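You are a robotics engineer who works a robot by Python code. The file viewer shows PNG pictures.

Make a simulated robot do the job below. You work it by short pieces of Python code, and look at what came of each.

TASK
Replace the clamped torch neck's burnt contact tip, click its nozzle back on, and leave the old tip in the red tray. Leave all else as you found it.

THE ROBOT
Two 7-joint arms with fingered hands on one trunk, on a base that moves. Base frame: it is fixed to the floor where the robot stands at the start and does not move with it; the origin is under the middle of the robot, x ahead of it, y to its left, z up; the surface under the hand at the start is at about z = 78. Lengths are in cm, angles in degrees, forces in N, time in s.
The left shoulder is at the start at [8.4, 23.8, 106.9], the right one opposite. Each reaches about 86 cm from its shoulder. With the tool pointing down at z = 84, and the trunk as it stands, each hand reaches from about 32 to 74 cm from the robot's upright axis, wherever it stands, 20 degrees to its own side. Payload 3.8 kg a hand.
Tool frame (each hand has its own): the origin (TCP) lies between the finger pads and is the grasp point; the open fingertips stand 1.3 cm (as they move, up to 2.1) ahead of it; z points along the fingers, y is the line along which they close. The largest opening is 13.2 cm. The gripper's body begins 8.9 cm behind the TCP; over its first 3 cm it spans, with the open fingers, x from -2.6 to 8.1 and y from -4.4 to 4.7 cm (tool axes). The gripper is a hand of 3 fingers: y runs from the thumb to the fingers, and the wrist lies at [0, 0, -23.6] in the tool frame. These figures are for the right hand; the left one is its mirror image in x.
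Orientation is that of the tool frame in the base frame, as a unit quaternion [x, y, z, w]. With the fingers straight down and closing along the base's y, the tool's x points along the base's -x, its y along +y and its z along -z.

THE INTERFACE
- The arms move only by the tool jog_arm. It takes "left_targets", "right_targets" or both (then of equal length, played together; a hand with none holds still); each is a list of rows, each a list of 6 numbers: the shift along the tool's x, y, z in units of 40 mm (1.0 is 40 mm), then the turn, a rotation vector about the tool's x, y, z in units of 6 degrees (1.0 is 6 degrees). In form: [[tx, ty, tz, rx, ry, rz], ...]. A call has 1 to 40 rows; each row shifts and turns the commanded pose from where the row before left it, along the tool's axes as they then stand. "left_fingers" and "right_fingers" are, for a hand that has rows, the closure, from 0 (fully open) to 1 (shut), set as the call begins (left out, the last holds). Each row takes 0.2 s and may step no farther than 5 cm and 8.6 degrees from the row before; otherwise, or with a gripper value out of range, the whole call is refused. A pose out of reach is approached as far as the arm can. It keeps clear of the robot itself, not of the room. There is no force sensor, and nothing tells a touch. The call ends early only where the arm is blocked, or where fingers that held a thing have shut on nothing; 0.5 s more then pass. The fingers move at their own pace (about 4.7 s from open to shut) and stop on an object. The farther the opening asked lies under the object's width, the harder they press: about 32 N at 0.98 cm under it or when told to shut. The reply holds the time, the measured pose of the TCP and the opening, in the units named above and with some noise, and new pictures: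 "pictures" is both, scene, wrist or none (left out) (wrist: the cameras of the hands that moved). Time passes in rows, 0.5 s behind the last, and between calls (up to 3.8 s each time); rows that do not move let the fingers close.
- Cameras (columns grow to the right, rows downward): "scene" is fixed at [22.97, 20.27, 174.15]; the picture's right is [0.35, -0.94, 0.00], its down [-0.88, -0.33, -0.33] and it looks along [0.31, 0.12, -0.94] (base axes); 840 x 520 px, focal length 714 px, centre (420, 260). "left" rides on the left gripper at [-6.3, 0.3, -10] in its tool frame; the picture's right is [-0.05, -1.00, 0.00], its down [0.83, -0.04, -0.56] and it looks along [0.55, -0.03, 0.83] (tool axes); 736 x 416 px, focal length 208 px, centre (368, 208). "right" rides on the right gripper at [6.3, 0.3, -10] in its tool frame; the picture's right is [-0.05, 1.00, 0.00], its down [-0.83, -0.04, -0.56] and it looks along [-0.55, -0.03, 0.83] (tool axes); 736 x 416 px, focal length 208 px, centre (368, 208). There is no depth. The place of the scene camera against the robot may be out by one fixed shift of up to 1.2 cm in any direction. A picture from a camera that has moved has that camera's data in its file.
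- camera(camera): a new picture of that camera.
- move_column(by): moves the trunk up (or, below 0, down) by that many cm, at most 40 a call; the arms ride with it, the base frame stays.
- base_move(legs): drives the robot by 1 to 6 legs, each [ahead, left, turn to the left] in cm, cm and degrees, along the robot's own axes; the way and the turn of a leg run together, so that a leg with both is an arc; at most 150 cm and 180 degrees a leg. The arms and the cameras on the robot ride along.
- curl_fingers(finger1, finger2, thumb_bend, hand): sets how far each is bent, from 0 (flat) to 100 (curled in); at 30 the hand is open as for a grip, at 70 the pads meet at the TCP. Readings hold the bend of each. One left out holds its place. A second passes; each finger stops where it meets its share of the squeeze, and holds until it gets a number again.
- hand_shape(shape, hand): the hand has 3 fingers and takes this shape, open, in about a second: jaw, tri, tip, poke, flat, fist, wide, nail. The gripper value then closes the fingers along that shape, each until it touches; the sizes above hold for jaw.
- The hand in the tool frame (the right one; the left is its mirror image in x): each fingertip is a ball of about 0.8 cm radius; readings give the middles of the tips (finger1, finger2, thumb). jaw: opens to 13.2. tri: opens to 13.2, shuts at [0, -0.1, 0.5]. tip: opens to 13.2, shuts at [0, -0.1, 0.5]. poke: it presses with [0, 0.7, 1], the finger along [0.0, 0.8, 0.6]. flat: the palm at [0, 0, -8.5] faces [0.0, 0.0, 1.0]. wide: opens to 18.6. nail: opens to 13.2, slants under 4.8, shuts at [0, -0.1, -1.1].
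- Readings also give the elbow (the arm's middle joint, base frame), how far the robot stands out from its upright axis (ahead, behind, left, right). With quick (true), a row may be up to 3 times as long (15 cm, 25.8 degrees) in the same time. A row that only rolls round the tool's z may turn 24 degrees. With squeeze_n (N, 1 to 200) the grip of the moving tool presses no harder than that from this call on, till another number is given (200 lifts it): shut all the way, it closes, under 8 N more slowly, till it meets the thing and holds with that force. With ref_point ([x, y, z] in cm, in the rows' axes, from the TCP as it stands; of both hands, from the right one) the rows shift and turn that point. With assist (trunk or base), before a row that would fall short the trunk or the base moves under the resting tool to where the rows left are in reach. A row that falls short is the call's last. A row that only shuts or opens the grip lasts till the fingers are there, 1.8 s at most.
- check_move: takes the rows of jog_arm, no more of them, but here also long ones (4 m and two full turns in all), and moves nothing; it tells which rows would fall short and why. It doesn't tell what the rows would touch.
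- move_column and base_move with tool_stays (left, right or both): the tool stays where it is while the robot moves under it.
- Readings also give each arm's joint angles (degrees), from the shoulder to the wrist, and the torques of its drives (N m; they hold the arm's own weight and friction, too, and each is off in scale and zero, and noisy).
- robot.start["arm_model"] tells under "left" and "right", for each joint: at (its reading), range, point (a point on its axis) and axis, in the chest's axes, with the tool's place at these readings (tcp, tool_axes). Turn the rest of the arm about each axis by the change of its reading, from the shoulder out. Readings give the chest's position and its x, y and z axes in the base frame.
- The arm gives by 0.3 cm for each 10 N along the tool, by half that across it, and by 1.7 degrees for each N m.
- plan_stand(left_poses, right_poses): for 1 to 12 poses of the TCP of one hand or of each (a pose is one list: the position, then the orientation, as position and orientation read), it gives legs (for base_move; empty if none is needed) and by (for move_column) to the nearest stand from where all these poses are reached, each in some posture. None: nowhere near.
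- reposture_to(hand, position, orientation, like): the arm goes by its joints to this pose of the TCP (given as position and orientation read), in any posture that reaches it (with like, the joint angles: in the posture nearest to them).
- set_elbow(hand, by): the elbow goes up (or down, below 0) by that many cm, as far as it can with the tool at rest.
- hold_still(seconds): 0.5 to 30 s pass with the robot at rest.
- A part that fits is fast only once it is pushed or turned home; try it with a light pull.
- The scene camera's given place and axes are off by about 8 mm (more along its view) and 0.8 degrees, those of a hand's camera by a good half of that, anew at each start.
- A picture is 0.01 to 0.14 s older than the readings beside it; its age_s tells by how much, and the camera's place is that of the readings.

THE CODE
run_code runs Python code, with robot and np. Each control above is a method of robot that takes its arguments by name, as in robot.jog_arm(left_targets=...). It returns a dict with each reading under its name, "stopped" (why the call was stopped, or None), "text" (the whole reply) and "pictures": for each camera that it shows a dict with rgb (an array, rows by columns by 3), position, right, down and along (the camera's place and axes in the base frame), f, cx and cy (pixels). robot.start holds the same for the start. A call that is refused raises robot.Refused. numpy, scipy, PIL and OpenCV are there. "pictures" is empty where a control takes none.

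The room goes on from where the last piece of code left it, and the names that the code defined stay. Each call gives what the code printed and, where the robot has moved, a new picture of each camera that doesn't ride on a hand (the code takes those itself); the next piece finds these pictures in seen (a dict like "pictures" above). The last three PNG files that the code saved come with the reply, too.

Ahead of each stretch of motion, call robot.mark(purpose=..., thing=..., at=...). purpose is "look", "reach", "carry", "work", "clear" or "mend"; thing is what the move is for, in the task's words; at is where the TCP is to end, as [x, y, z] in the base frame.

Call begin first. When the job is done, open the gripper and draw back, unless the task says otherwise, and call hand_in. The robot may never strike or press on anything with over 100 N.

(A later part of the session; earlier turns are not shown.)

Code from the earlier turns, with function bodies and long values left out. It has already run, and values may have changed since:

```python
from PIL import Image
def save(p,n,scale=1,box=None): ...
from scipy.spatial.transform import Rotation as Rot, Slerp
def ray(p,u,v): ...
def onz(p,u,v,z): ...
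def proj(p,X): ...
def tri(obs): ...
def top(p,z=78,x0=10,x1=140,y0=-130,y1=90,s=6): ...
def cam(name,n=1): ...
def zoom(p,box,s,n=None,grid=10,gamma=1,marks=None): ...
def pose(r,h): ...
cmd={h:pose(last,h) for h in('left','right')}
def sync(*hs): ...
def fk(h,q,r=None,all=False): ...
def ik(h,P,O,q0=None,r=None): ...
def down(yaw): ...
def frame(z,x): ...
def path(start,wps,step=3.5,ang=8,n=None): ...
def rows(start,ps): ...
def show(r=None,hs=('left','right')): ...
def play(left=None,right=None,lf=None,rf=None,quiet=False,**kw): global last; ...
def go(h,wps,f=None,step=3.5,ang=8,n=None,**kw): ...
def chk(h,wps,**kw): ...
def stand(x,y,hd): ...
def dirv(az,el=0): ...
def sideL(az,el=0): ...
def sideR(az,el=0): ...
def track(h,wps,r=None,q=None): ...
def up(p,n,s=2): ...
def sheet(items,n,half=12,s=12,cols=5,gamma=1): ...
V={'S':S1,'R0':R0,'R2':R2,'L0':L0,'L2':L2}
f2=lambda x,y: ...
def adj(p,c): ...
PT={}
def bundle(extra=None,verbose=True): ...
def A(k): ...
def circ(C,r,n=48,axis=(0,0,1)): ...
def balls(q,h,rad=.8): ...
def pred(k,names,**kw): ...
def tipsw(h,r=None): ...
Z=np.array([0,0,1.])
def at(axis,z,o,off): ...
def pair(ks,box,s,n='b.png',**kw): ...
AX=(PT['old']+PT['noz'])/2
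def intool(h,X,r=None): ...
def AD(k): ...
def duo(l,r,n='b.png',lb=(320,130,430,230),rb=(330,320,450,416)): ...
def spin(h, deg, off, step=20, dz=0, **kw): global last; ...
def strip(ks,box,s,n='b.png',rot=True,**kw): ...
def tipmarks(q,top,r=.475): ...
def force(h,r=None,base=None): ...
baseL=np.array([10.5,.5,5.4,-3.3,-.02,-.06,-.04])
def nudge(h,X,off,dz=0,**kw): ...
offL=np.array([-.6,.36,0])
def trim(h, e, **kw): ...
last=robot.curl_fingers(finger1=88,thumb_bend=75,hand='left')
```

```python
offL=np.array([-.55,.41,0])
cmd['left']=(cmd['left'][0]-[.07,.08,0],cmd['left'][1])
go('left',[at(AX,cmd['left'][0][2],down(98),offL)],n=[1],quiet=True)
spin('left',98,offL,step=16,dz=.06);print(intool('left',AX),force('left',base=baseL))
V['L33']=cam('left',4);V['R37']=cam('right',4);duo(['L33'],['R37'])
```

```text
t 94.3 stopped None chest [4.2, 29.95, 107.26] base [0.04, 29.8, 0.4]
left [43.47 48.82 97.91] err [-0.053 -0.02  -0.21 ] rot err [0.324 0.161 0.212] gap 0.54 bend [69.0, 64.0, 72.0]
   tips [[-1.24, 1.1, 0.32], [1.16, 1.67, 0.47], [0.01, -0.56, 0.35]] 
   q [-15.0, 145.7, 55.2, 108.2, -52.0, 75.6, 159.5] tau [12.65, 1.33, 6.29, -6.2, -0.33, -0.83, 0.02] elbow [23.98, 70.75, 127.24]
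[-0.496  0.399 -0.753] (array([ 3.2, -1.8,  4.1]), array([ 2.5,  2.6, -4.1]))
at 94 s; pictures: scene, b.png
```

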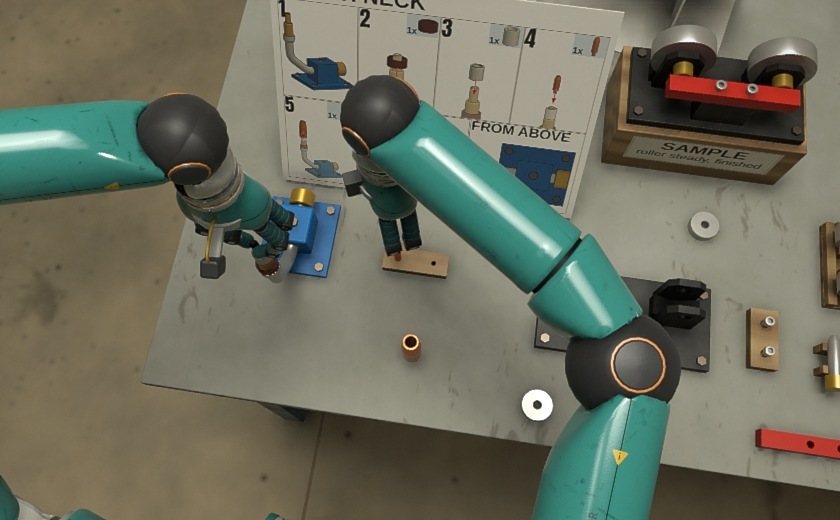

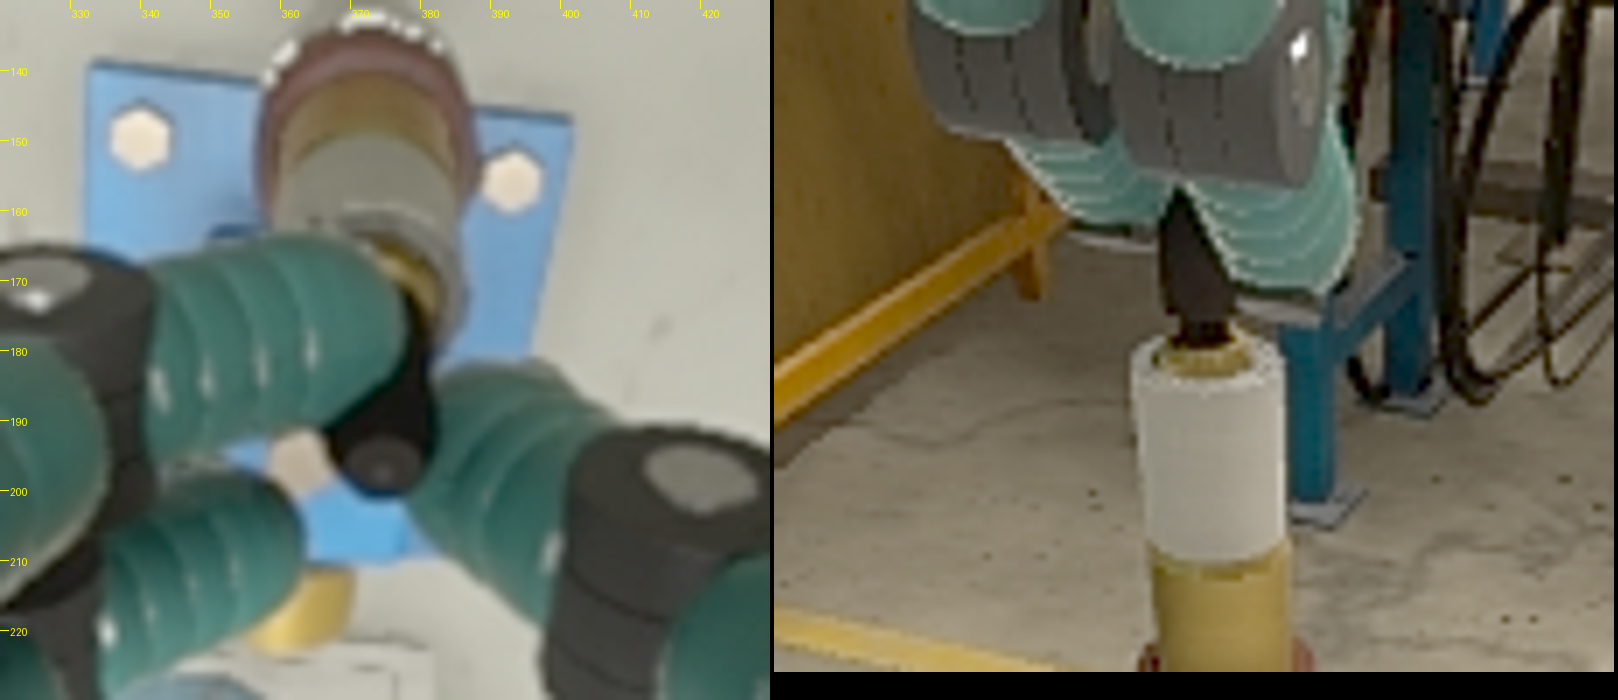

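```python
last=robot.curl_fingers(finger1=62,thumb_bend=66,hand='left')
offL=np.array([-.6,.38,0])
go('left',[at(AX,97.82,down(188),offL)],n=[1],quiet=True)
spin('left',-320,offL,step=16);print(intool('left',AX),force('left',base=baseL))
V['L34']=cam('left',4);duo(['L23','L34'],[],'a.png')
```

```text
t 100.5 stopped None chest [4.22, 29.91, 107.28] base [0.04, 29.8, 0.4]
left [43.32 49.01 97.93] err [0.094 0.016 0.11 ] rot err [0.314 0.14  0.158] gap 2.36 bend [62.0, 64.0, 66.0]
   tips [[-1.15, 2.18, 0.53], [1.16, 1.67, 0.47], [-0.09, -1.59, 0.42]] 
   q [-44.9, 140.5, 92.3, 108.1, -66.6, 90.6, -159.5] tau [11.26, -0.85, 5.83, -2.24, 0.06, -0.15, -0.05] elbow [27.12, 73.97, 120.1]
[-0.674  0.315 -0.735] (array([-0.2, -0.4,  1.6]), array([-0.4,  0.1, -1.6]))
at 100 s; pictures: scene, a.png
```

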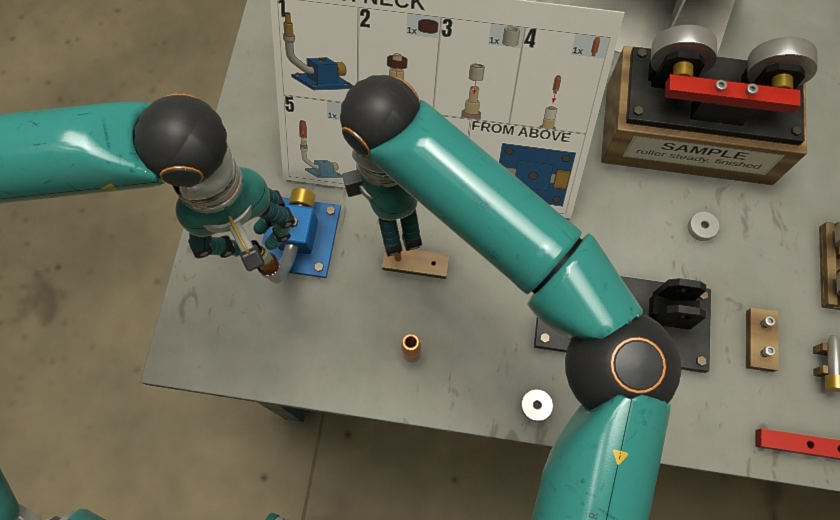

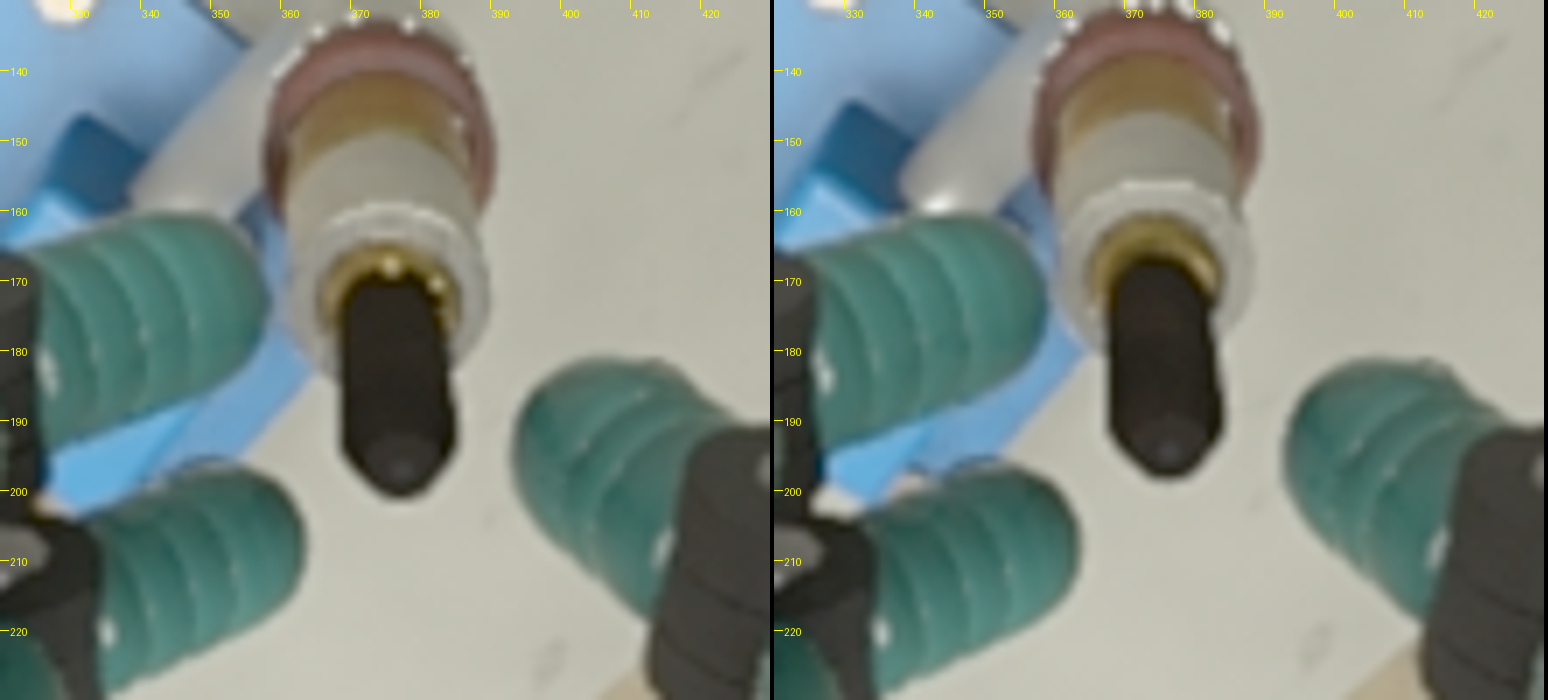

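```python
last=robot.curl_fingers(finger1=88,thumb_bend=75,hand='left');print(intool('left',AX),force('left',base=baseL),last['left_finger_gap'])
if last['left_finger_gap']>.35:
    spin('left',240,offL,step=15,dz=.3);print(intool('left',AX),force('left',base=baseL))
V['L35']=cam('left',4);V['R38']=cam('right',4);duo(['L35'],['R38'])
```

```text
[-0.661  0.301 -0.852] (array([ 0.6, -1.8,  4.7]), array([-0.9,  1.7, -4.7])) 0.56
t 105.8 stopped None chest [4.25, 29.99, 107.23] base [0.04, 29.8, 0.4]
left [43.72 47.85 98.01] err [ 0.066  0.009 -0.11 ] rot err [ 0.093 -0.067  0.552] gap 0.56 bend [68.0, 64.0, 72.0]
   tips [[-1.25, 1.19, 0.28], [1.16, 1.67, 0.47], [0.0, -0.53, 0.22]] 
   q [-25.4, 144.3, 68.7, 106.9, -57.3, 80.7, 76.4] tau [14.83, 0.37, 7.83, -5.11, -0.15, -0.83, -0.01] elbow [26.03, 71.46, 124.66]
[-0.617  0.439 -0.651] (array([ 2.2, -2.4,  8.7]), array([ 3. , -1.4, -8.7]))
at 106 s; pictures: scene, b.png
```

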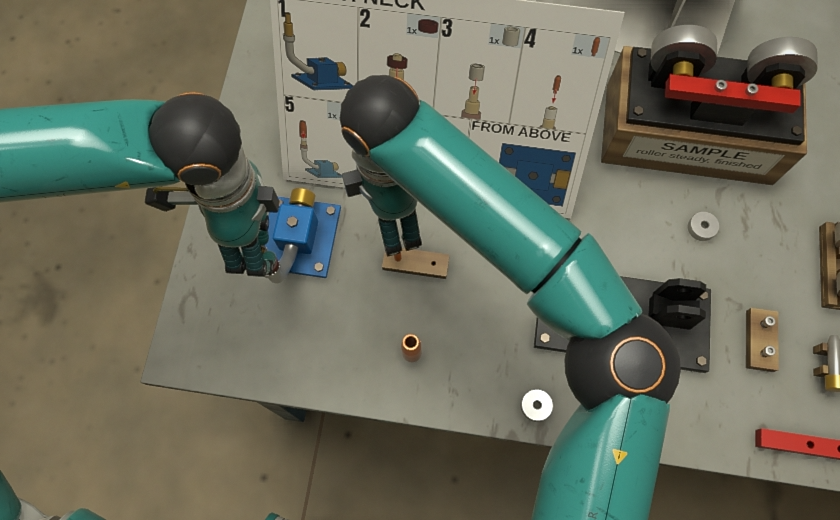

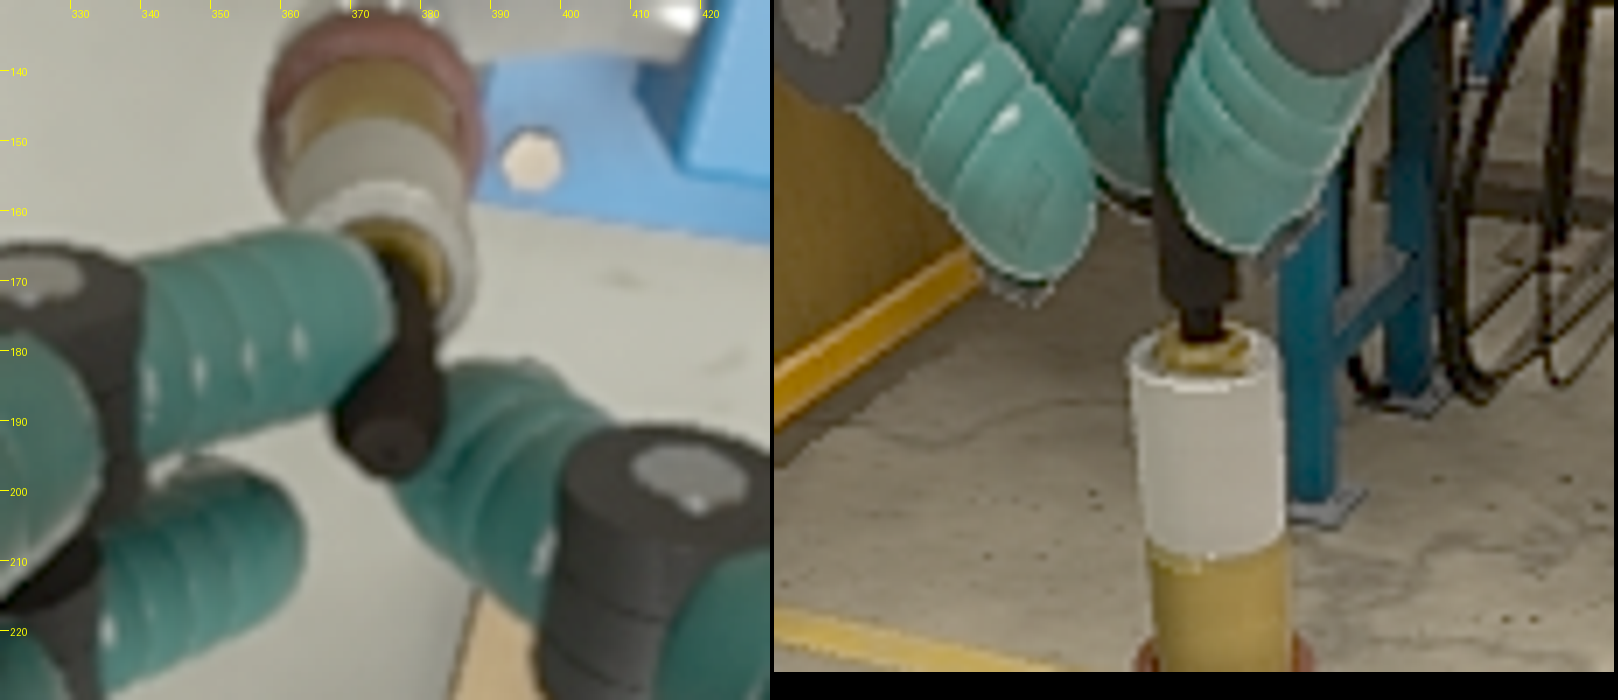

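```python
spin('left',94,offL,step=16,dz=.0);print(intool('left',AX),force('left',base=baseL))
V['L36']=cam('left',4);V['R39']=cam('right',4);duo(['L36'],['R39'])
```

```text
t 107.5 stopped None chest [4.14, 29.84, 107.33] base [0.04, 29.8, 0.4]
left [43.63 48.72 98.05] err [ 0.109 -0.151 -0.07 ] rot err [-0.134  0.091  0.26 ] gap 0.52 bend [69.0, 64.0, 72.0]
   tips [[-1.25, 1.19, 0.28], [1.16, 1.67, 0.47], [0.0, -0.53, 0.22]] 
   q [-14.9, 145.8, 55.0, 107.7, -51.5, 75.5, 165.0] tau [11.18, 1.16, 4.82, -3.47, -0.06, 0.05, 0.01] elbow [23.97, 70.74, 127.46]
[-0.647  0.197 -0.609] (array([-0.1,  0.5,  0.4]), array([ 0.1, -0.5, -0.4]))
at 107 s; pictures: scene, b.png
```

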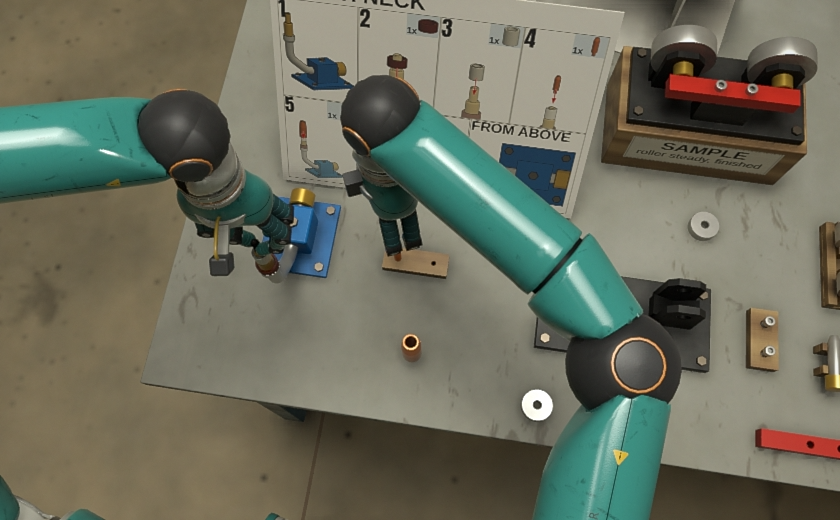

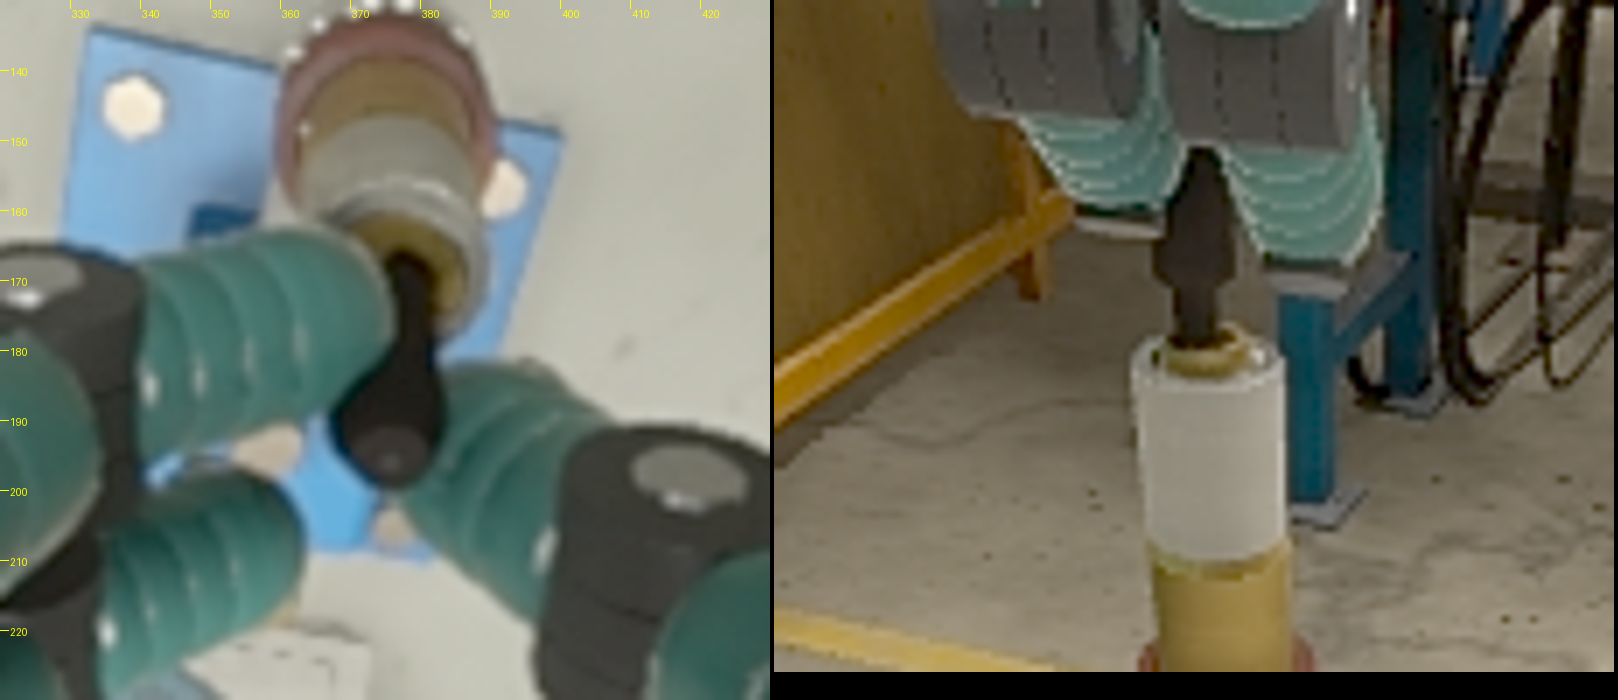

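```python
robot.mark(purpose='carry',thing='burnt contact tip',at=[44.9,58.6,94.5])
go('left',[(cmd['left'][0]+1.4*Z,None)],n=[2],quiet=True)
V['R40']=cam('right',4);V['L37']=cam('left',4)
strip(['R40'],(368,340,408,416),14,gamma=.6,grid=0)
LW=(np.array([AX[0],AX[1],94.5])+10.5*dirv(80),sideL(260,-65))
p0=cmd['left'][0];mid=Slerp([0,1],Rot.concatenate([cmd['left'][1],LW[1]]))(.55)
lp=path(cmd['left'],[(np.array([44.2,55.5,99.3]),mid),LW],n=[9,7])
chk('left',[(np.array([44.2,55.5,99.3]),mid),LW]);duo(['L37'],[],'a.png')
```

```text
every row is in reach
left fingertips at the last pose, as now bent (base frame): [[46.0, 57.2, 94.8], [46.8, 59.1, 93.6], [44.5, 58.5, 94.3]]
at 108 s; pictures: scene, b.png, a.png
```

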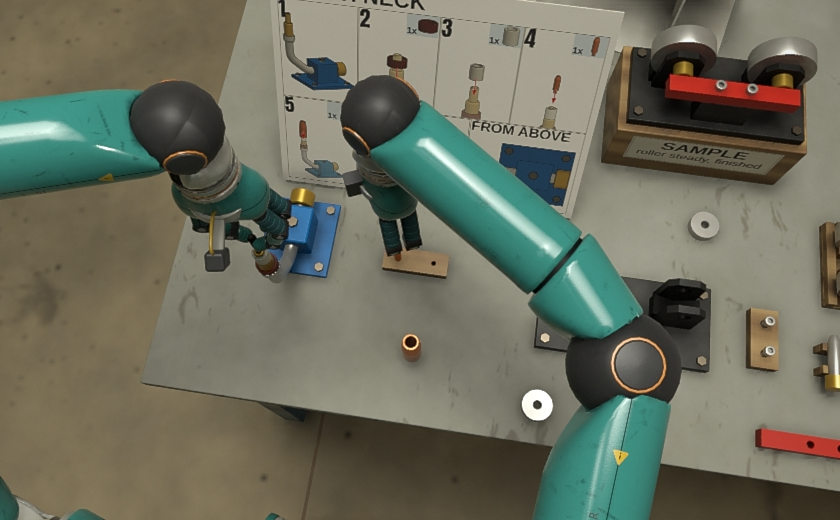

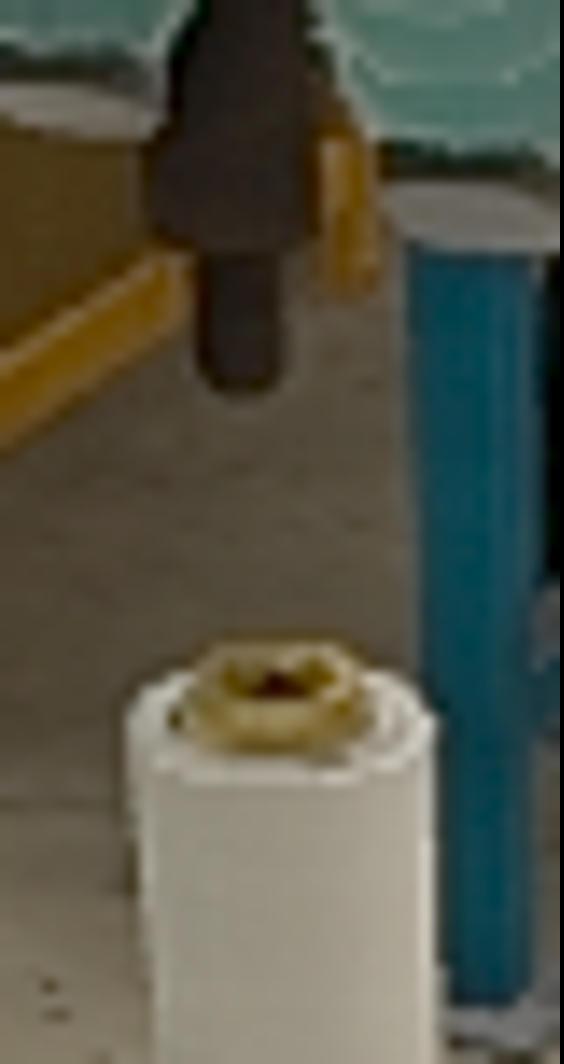

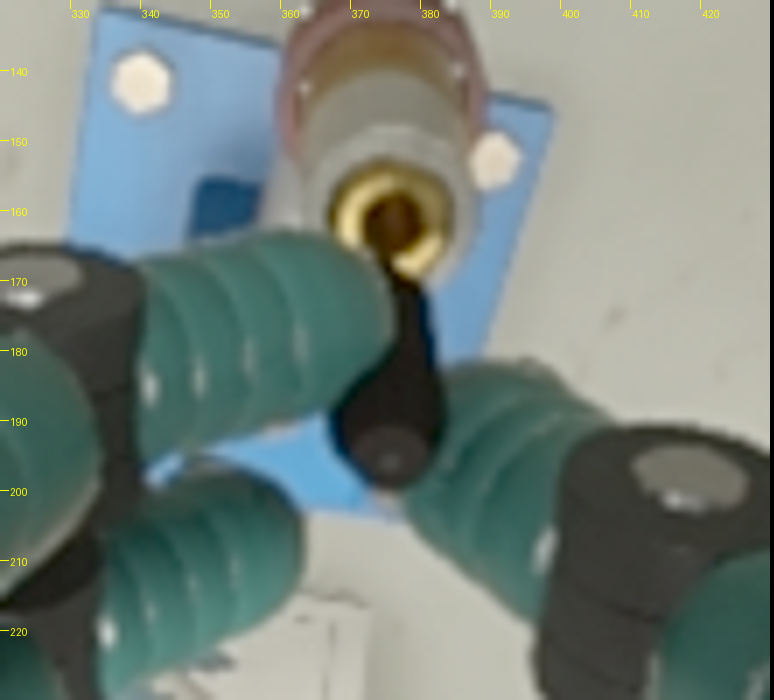

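```python
offR=np.array([.62,.36,0])
print(cmd['right'][0],pose(last,'right')[0])
cmd['right']=(cmd['right'][0]+[-.13,0,0],cmd['right'][1])
robot.mark(purpose='reach',thing='new contact tip',at=list(at(PT['tip'],81.2,down(140),offR)[0]))
rp=path(cmd['right'],[at(PT['tip'],83.8,down(140),offR)],n=[16])
play(left=lp,right=rp,rf=.84)
V['R41']=cam('right',4);V['L38']=cam('left',4);up(V['L38'],'L.png')
q=A('R41');zoom(V['R41'],(330,130,430,230),10,'b.png',gamma=.7,marks=tipmarks(q,PT['tip']))
```

```text
[53.459 35.885 94.   ] [53.26 35.87 93.94]
t 111.9 stopped None chest [4.14, 29.82, 107.31] base [0.04, 29.8, 0.4]
left [45.   58.53 94.66] err [ 0.07  -0.104  0.16 ] rot err [-0.098 -0.057 -0.042] gap 0.52 bend [69.0, 64.0, 72.0]
   tips [[-1.25, 1.19, 0.28], [1.16, 1.67, 0.47], [0.0, -0.53, 0.22]] 
   q [1.0, 141.8, 8.9, 100.5, -16.1, 62.5, 172.2] tau [8.83, 5.81, 4.36, -4.21, 0.37, -0.07, -0.09] elbow [20.09, 73.88, 128.17]
right [52.89 36.31 83.7 ] err [ 0.04  -0.038 -0.1  ] rot err [ 0.215 -0.078  0.122] gap 2.04 bend [63.0, 64.0, 64.0]
   tips [[1.21, 1.89, 0.47], [-1.22, 1.69, 0.46], [-0.1, -1.86, 0.36]] 
   q [115.4, 26.0, -76.0, 73.8, 90.5, -88.5, -157.5] tau [15.15, 3.33, 6.47, -0.51, 0.14, 0.0, -0.2] elbow [40.99, 8.62, 107.74]
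at 112 s; pictures: scene, L.png, b.png
```

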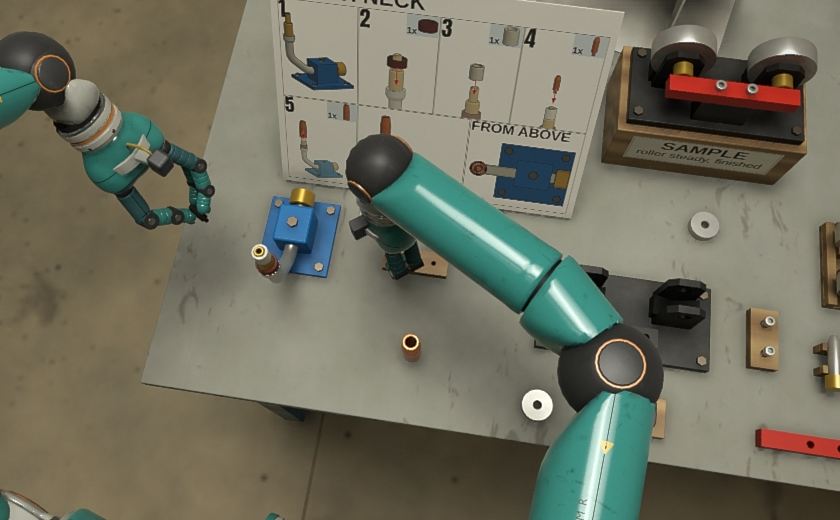

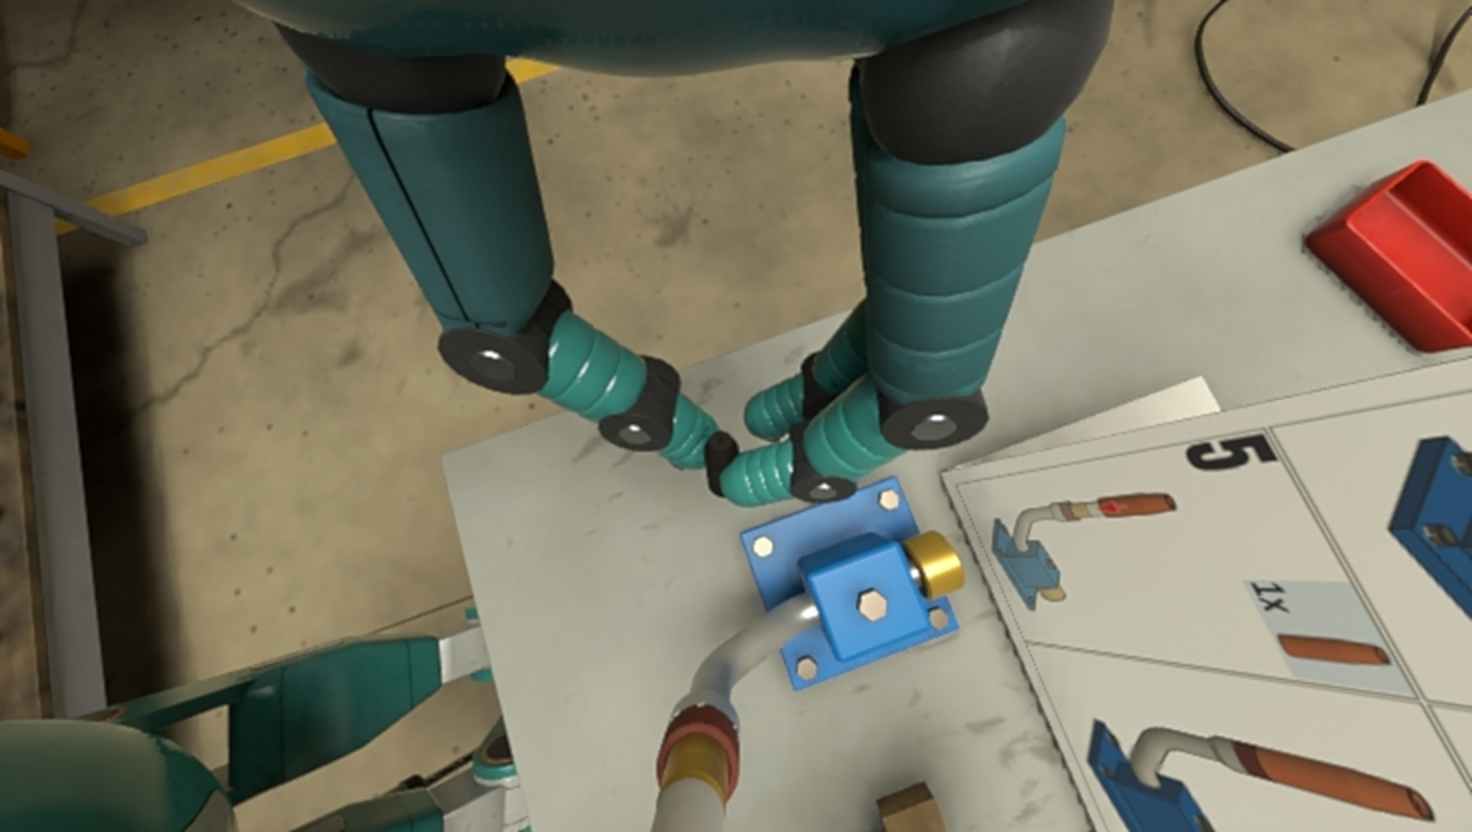

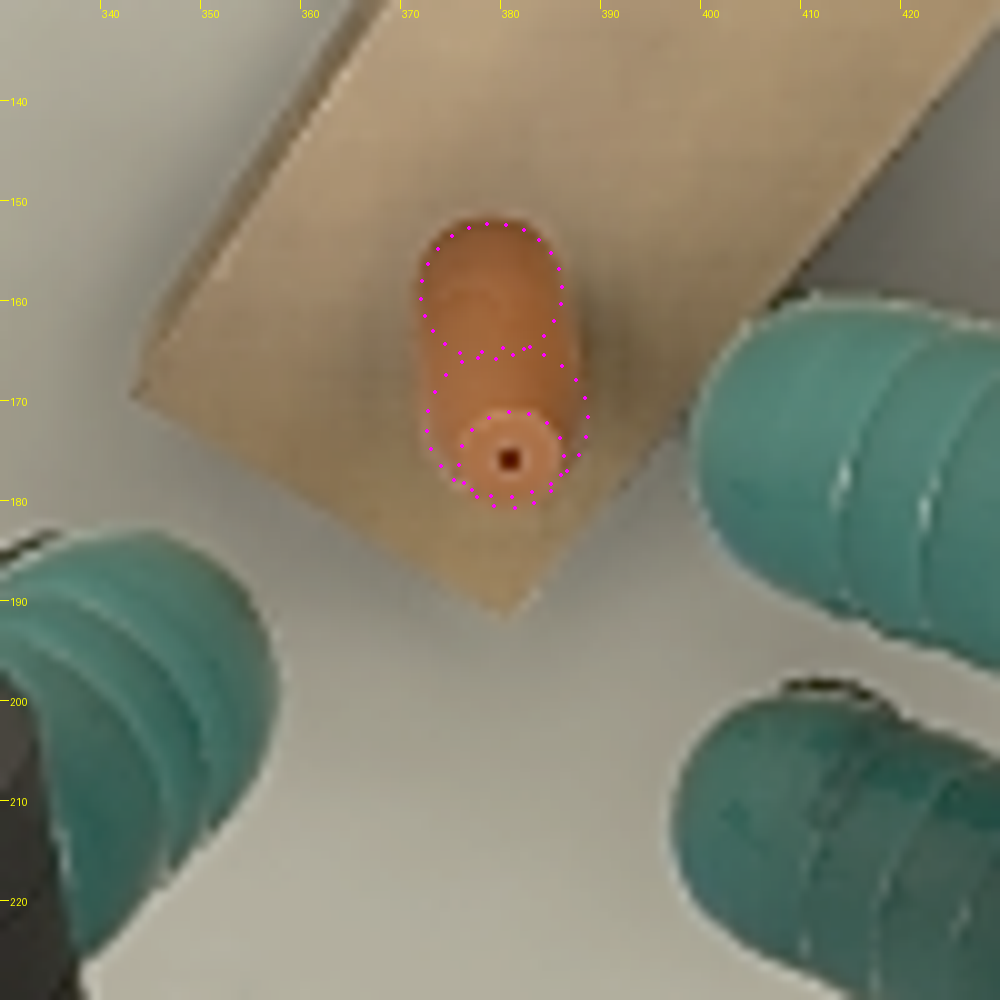

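```python
p,o=cmd['left']
lp=[(p,o*Rot.from_euler('z',a,degrees=True)) for a in np.linspace(0,180,10)[1:]]
rp=path(cmd['right'],[at(PT['tip'],81.25,down(140),offR)],n=[9])
play(left=lp,right=rp)
V['R42']=cam('right',4);V['L39']=cam('left',4);up(V['L39'],'L.png')
print(intool('right',PT['tip']))
def toolcam(k,h,r=None):
    q=dict(A(k));p,o=pose(r or last,h);q['position']=o.inv().apply(q['position']-p)
    for a in('right','down','along'):q[a]=o.inv().apply(q[a])
    return q
TR=toolcam('R42','right');TL=toolcam('L39','left');print(TR['position'],TL['position'])
zoom(V['R42'],(330,130,430,230),10,'b.png',gamma=.7,marks=np.vstack([proj(TR,circ([.62,.36,-1],.3,16)),proj(TR,circ([.62,.36,1.6],.49,24))]))
```

```text
t 114.3 stopped None chest [4.12, 29.83, 107.36] base [0.04, 29.8, 0.4]
left [44.99 58.54 94.61] err [ 0.06  -0.094  0.11 ] rot err [ 0.315 -0.084  0.369] gap 0.52 bend [69.0, 64.0, 72.0]
   tips [[-1.25, 1.19, 0.28], [1.16, 1.67, 0.47], [0.0, -0.53, 0.22]] 
   q [-19.1, 126.0, 43.0, 99.5, -38.8, 71.0, 10.9] tau [9.43, 4.73, 5.72, -3.11, 0.41, 0.0, -0.09] elbow [19.45, 79.74, 121.34]
right [52.85 36.43 81.07] err [-0.     0.082 -0.18 ] rot err [0.147 0.068 0.122] gap 2.04 bend [63.0, 64.0, 64.0]
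   tips [[1.21, 1.89, 0.47], [-1.22, 1.69, 0.46], [-0.1, -1.86, 0.36]] 
   q [113.1, 25.0, -77.0, 72.9, 88.6, -86.6, -157.8] tau [16.46, 3.24, 6.99, -0.05, 0.21, -0.06, -0.08] elbow [41.2, 9.15, 106.5]
[ 0.669  0.423 -1.179]
[ 5.822 -0.194 -9.363] [ -5.955   1.091 -10.516]
at 114 s; pictures: scene, L.png, b.png
```

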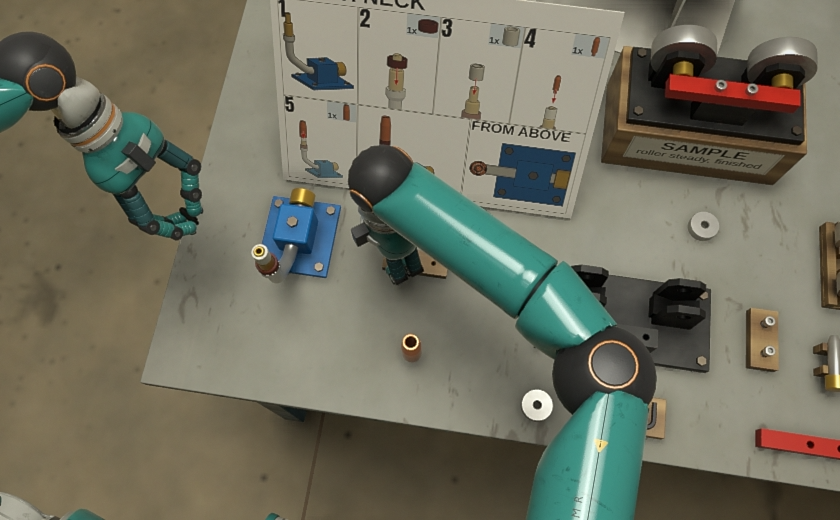

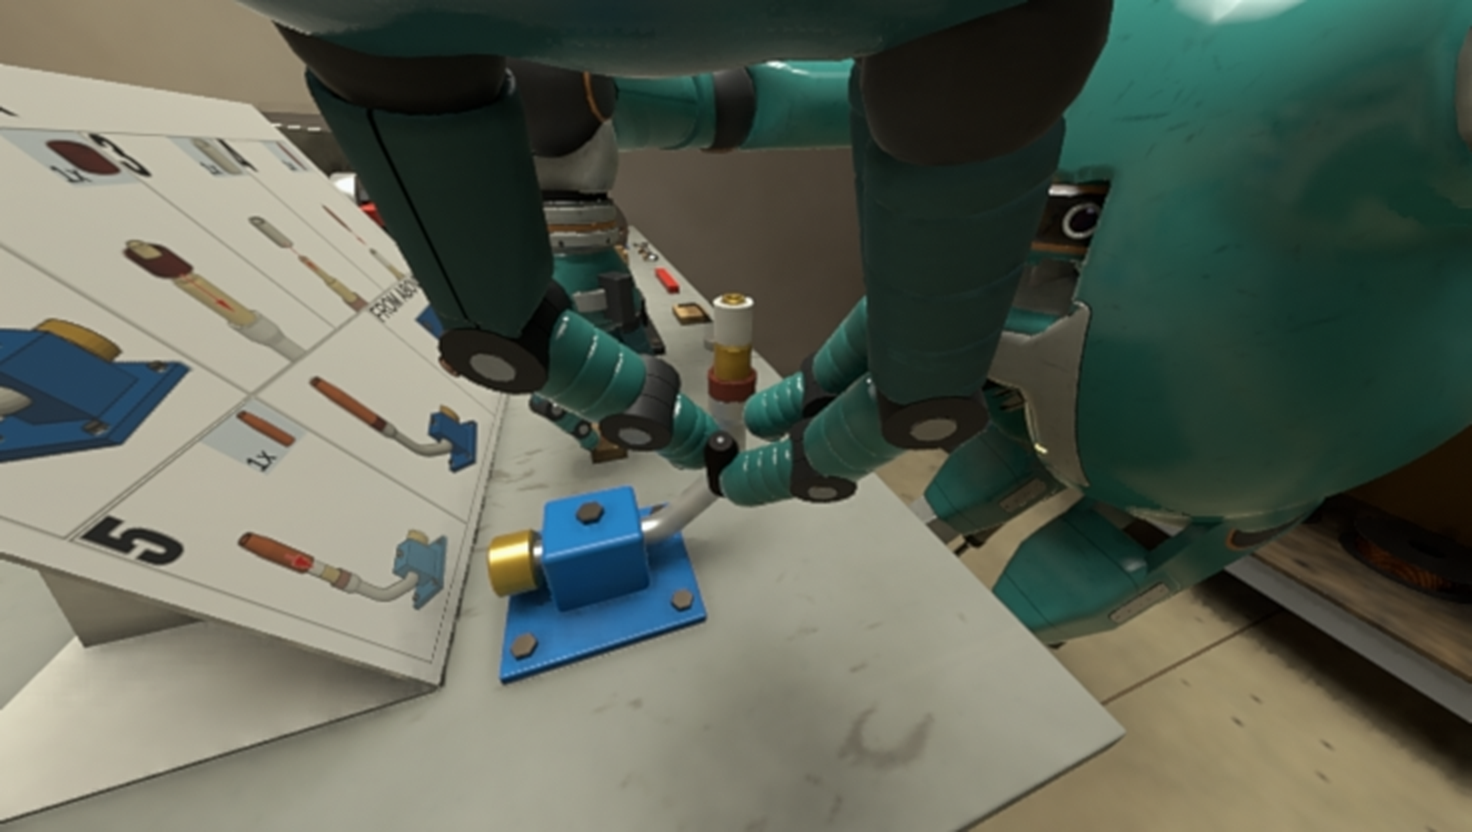

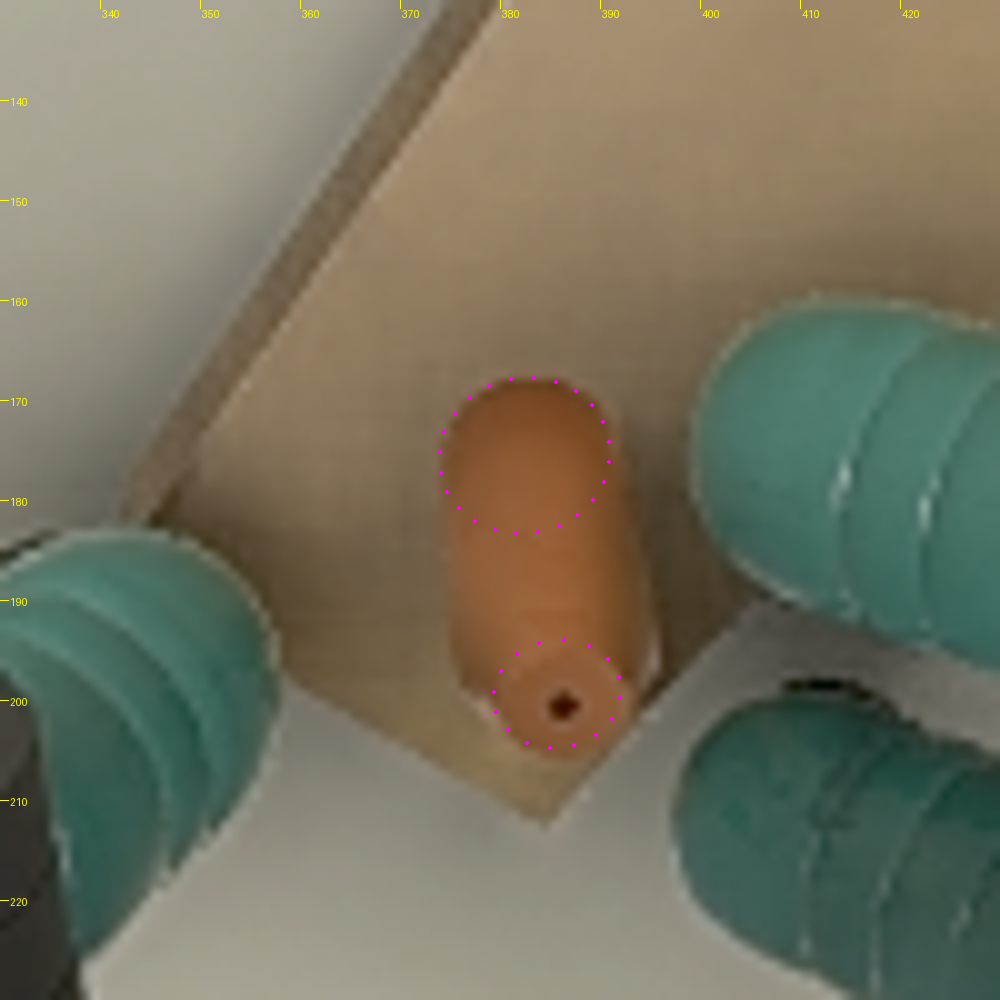

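```python
robot.mark(purpose='reach',thing='new contact tip',at=list(cmd['right'][0]))
baseR=np.array([15.9,3.3,6.7,-.3,.17,-.03,-.14])
last=robot.curl_fingers(finger1=66.5,thumb_bend=70.5,hand='right');show(last,['right']);V['R43']=cam('right',3)
last=robot.curl_fingers(finger1=88,thumb_bend=75,hand='right');show(last,['right']);print(force('right',base=baseR));V['R44']=cam('right',3)
strip(['R42','R43','R44'],(350,150,420,225),8,rot=False,gamma=.7)
```

```text
t 115.2 stopped None chest [4.12, 29.83, 107.36] base [0.04, 29.8, 0.4]
right [52.84 36.44 81.1 ] err [-0.01   0.092 -0.15 ] rot err [ 0.215 -0.078  0.122] gap 1.22 bend [66.0, 64.0, 70.0]
   tips [[1.2, 1.43, 0.44], [-1.22, 1.69, 0.46], [0.0, -1.01, 0.42]] 
   q [113.2, 25.0, -77.0, 72.9, 88.6, -86.6, -157.8] tau [16.06, 3.85, 6.63, -0.35, 0.12, -0.07, -0.14] elbow [41.2, 9.15, 106.5]
t 116.2 stopped None chest [4.12, 29.82, 107.36] base [0.04, 29.8, 0.4]
right [52.86 36.41 81.08] err [ 0.01   0.062 -0.17 ] rot err [0.147 0.068 0.122] gap 0.55 bend [69.0, 64.0, 70.0]
   tips [[1.22, 1.15, 0.3], [-1.22, 1.69, 0.46], [-0.05, -0.65, 0.13]] 
   q [113.1, 25.0, -77.0, 72.9, 88.6, -86.6, -157.8] tau [16.5, 3.52, 6.81, 0.01, 0.28, 0.06, -0.16] elbow [41.02, 8.84, 106.69]
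(array([-0.3,  0.4,  0.9]), array([-0.5, -0.1, -0.9]))
at 116 s; pictures: scene, b.png
```

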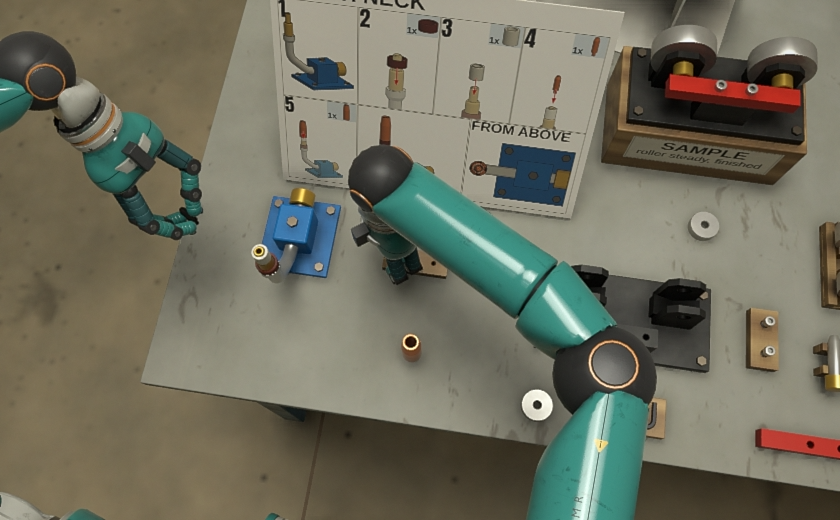

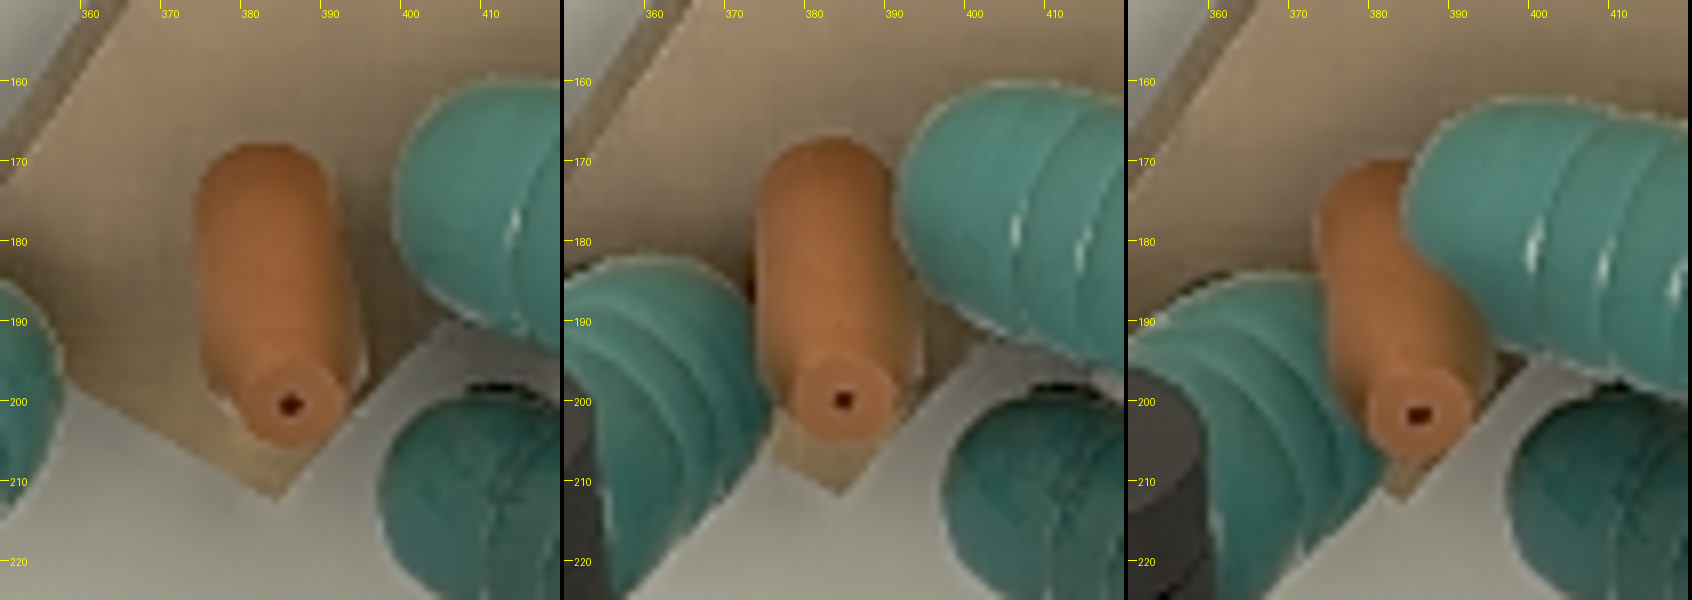

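```python
g=at(AX,98.8,down(156),offR)
robot.mark(purpose='carry',thing='new contact tip',at=list(g[0]-.9*Z))
p,o=cmd['right']
rp=path(cmd['right'],[(p+1.2*Z,o),(p+6*Z,o),([51.5,38,97],down(146)),([46.5,44,100.5],down(152)),(g[0]+1*Z,g[1]),g],n=[3,2,3,3,2,2])
lp=path(cmd['left'],[(cmd['left'][0]+2*dirv(80),None)],n=[6])
play(left=lp,right=rp)
V['R45']=cam('right',4);V['L40']=cam('left',6);V['S3']=cam('scene',4)
def trio(r,l,n='b.png',lb=(335,240,405,325)):
    ims=[zoom(V[r],(345,130,415,215),11,gamma=.7),zoom(V[l],lb,11,gamma=.8)]
    out=Image.new('RGB',(sum(i.width+4 for i in ims),max(i.height for i in ims)));x=0
    for i in ims: out.paste(i,(x,0));x+=i.width+4
    out.save(n)
trio('R45','L40')
```

```text
t 119.6 stopped None chest [4.12, 29.84, 107.34] base [0.04, 29.8, 0.4]
left [45.3  60.41 94.66] err [ 0.022 -0.194  0.16 ] rot err [0.328 0.073 0.334] gap 0.52 bend [69.0, 64.0, 72.0]
   tips [[-1.25, 1.19, 0.28], [1.16, 1.67, 0.47], [0.0, -0.53, 0.22]] 
   q [-19.2, 125.0, 42.3, 96.9, -38.8, 73.1, 8.2] tau [9.05, 4.59, 5.83, -2.74, 0.34, -0.1, -0.04] elbow [18.99, 79.87, 121.15]
right [42.65 48.94 98.75] err [-0.037  0.065 -0.05 ] rot err [ 0.248  0.064 -0.238] gap 0.54 bend [69.0, 64.0, 70.0]
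   tips [[1.22, 1.15, 0.3], [-1.22, 1.69, 0.46], [-0.05, -0.65, 0.13]] 
   q [134.1, 9.7, -67.4, 63.6, 100.2, -99.9, -160.9] tau [13.76, 6.04, 6.18, -0.58, 0.15, -0.01, -0.17] elbow [36.98, 19.89, 116.66]
at 120 s; pictures: scene, b.png
```

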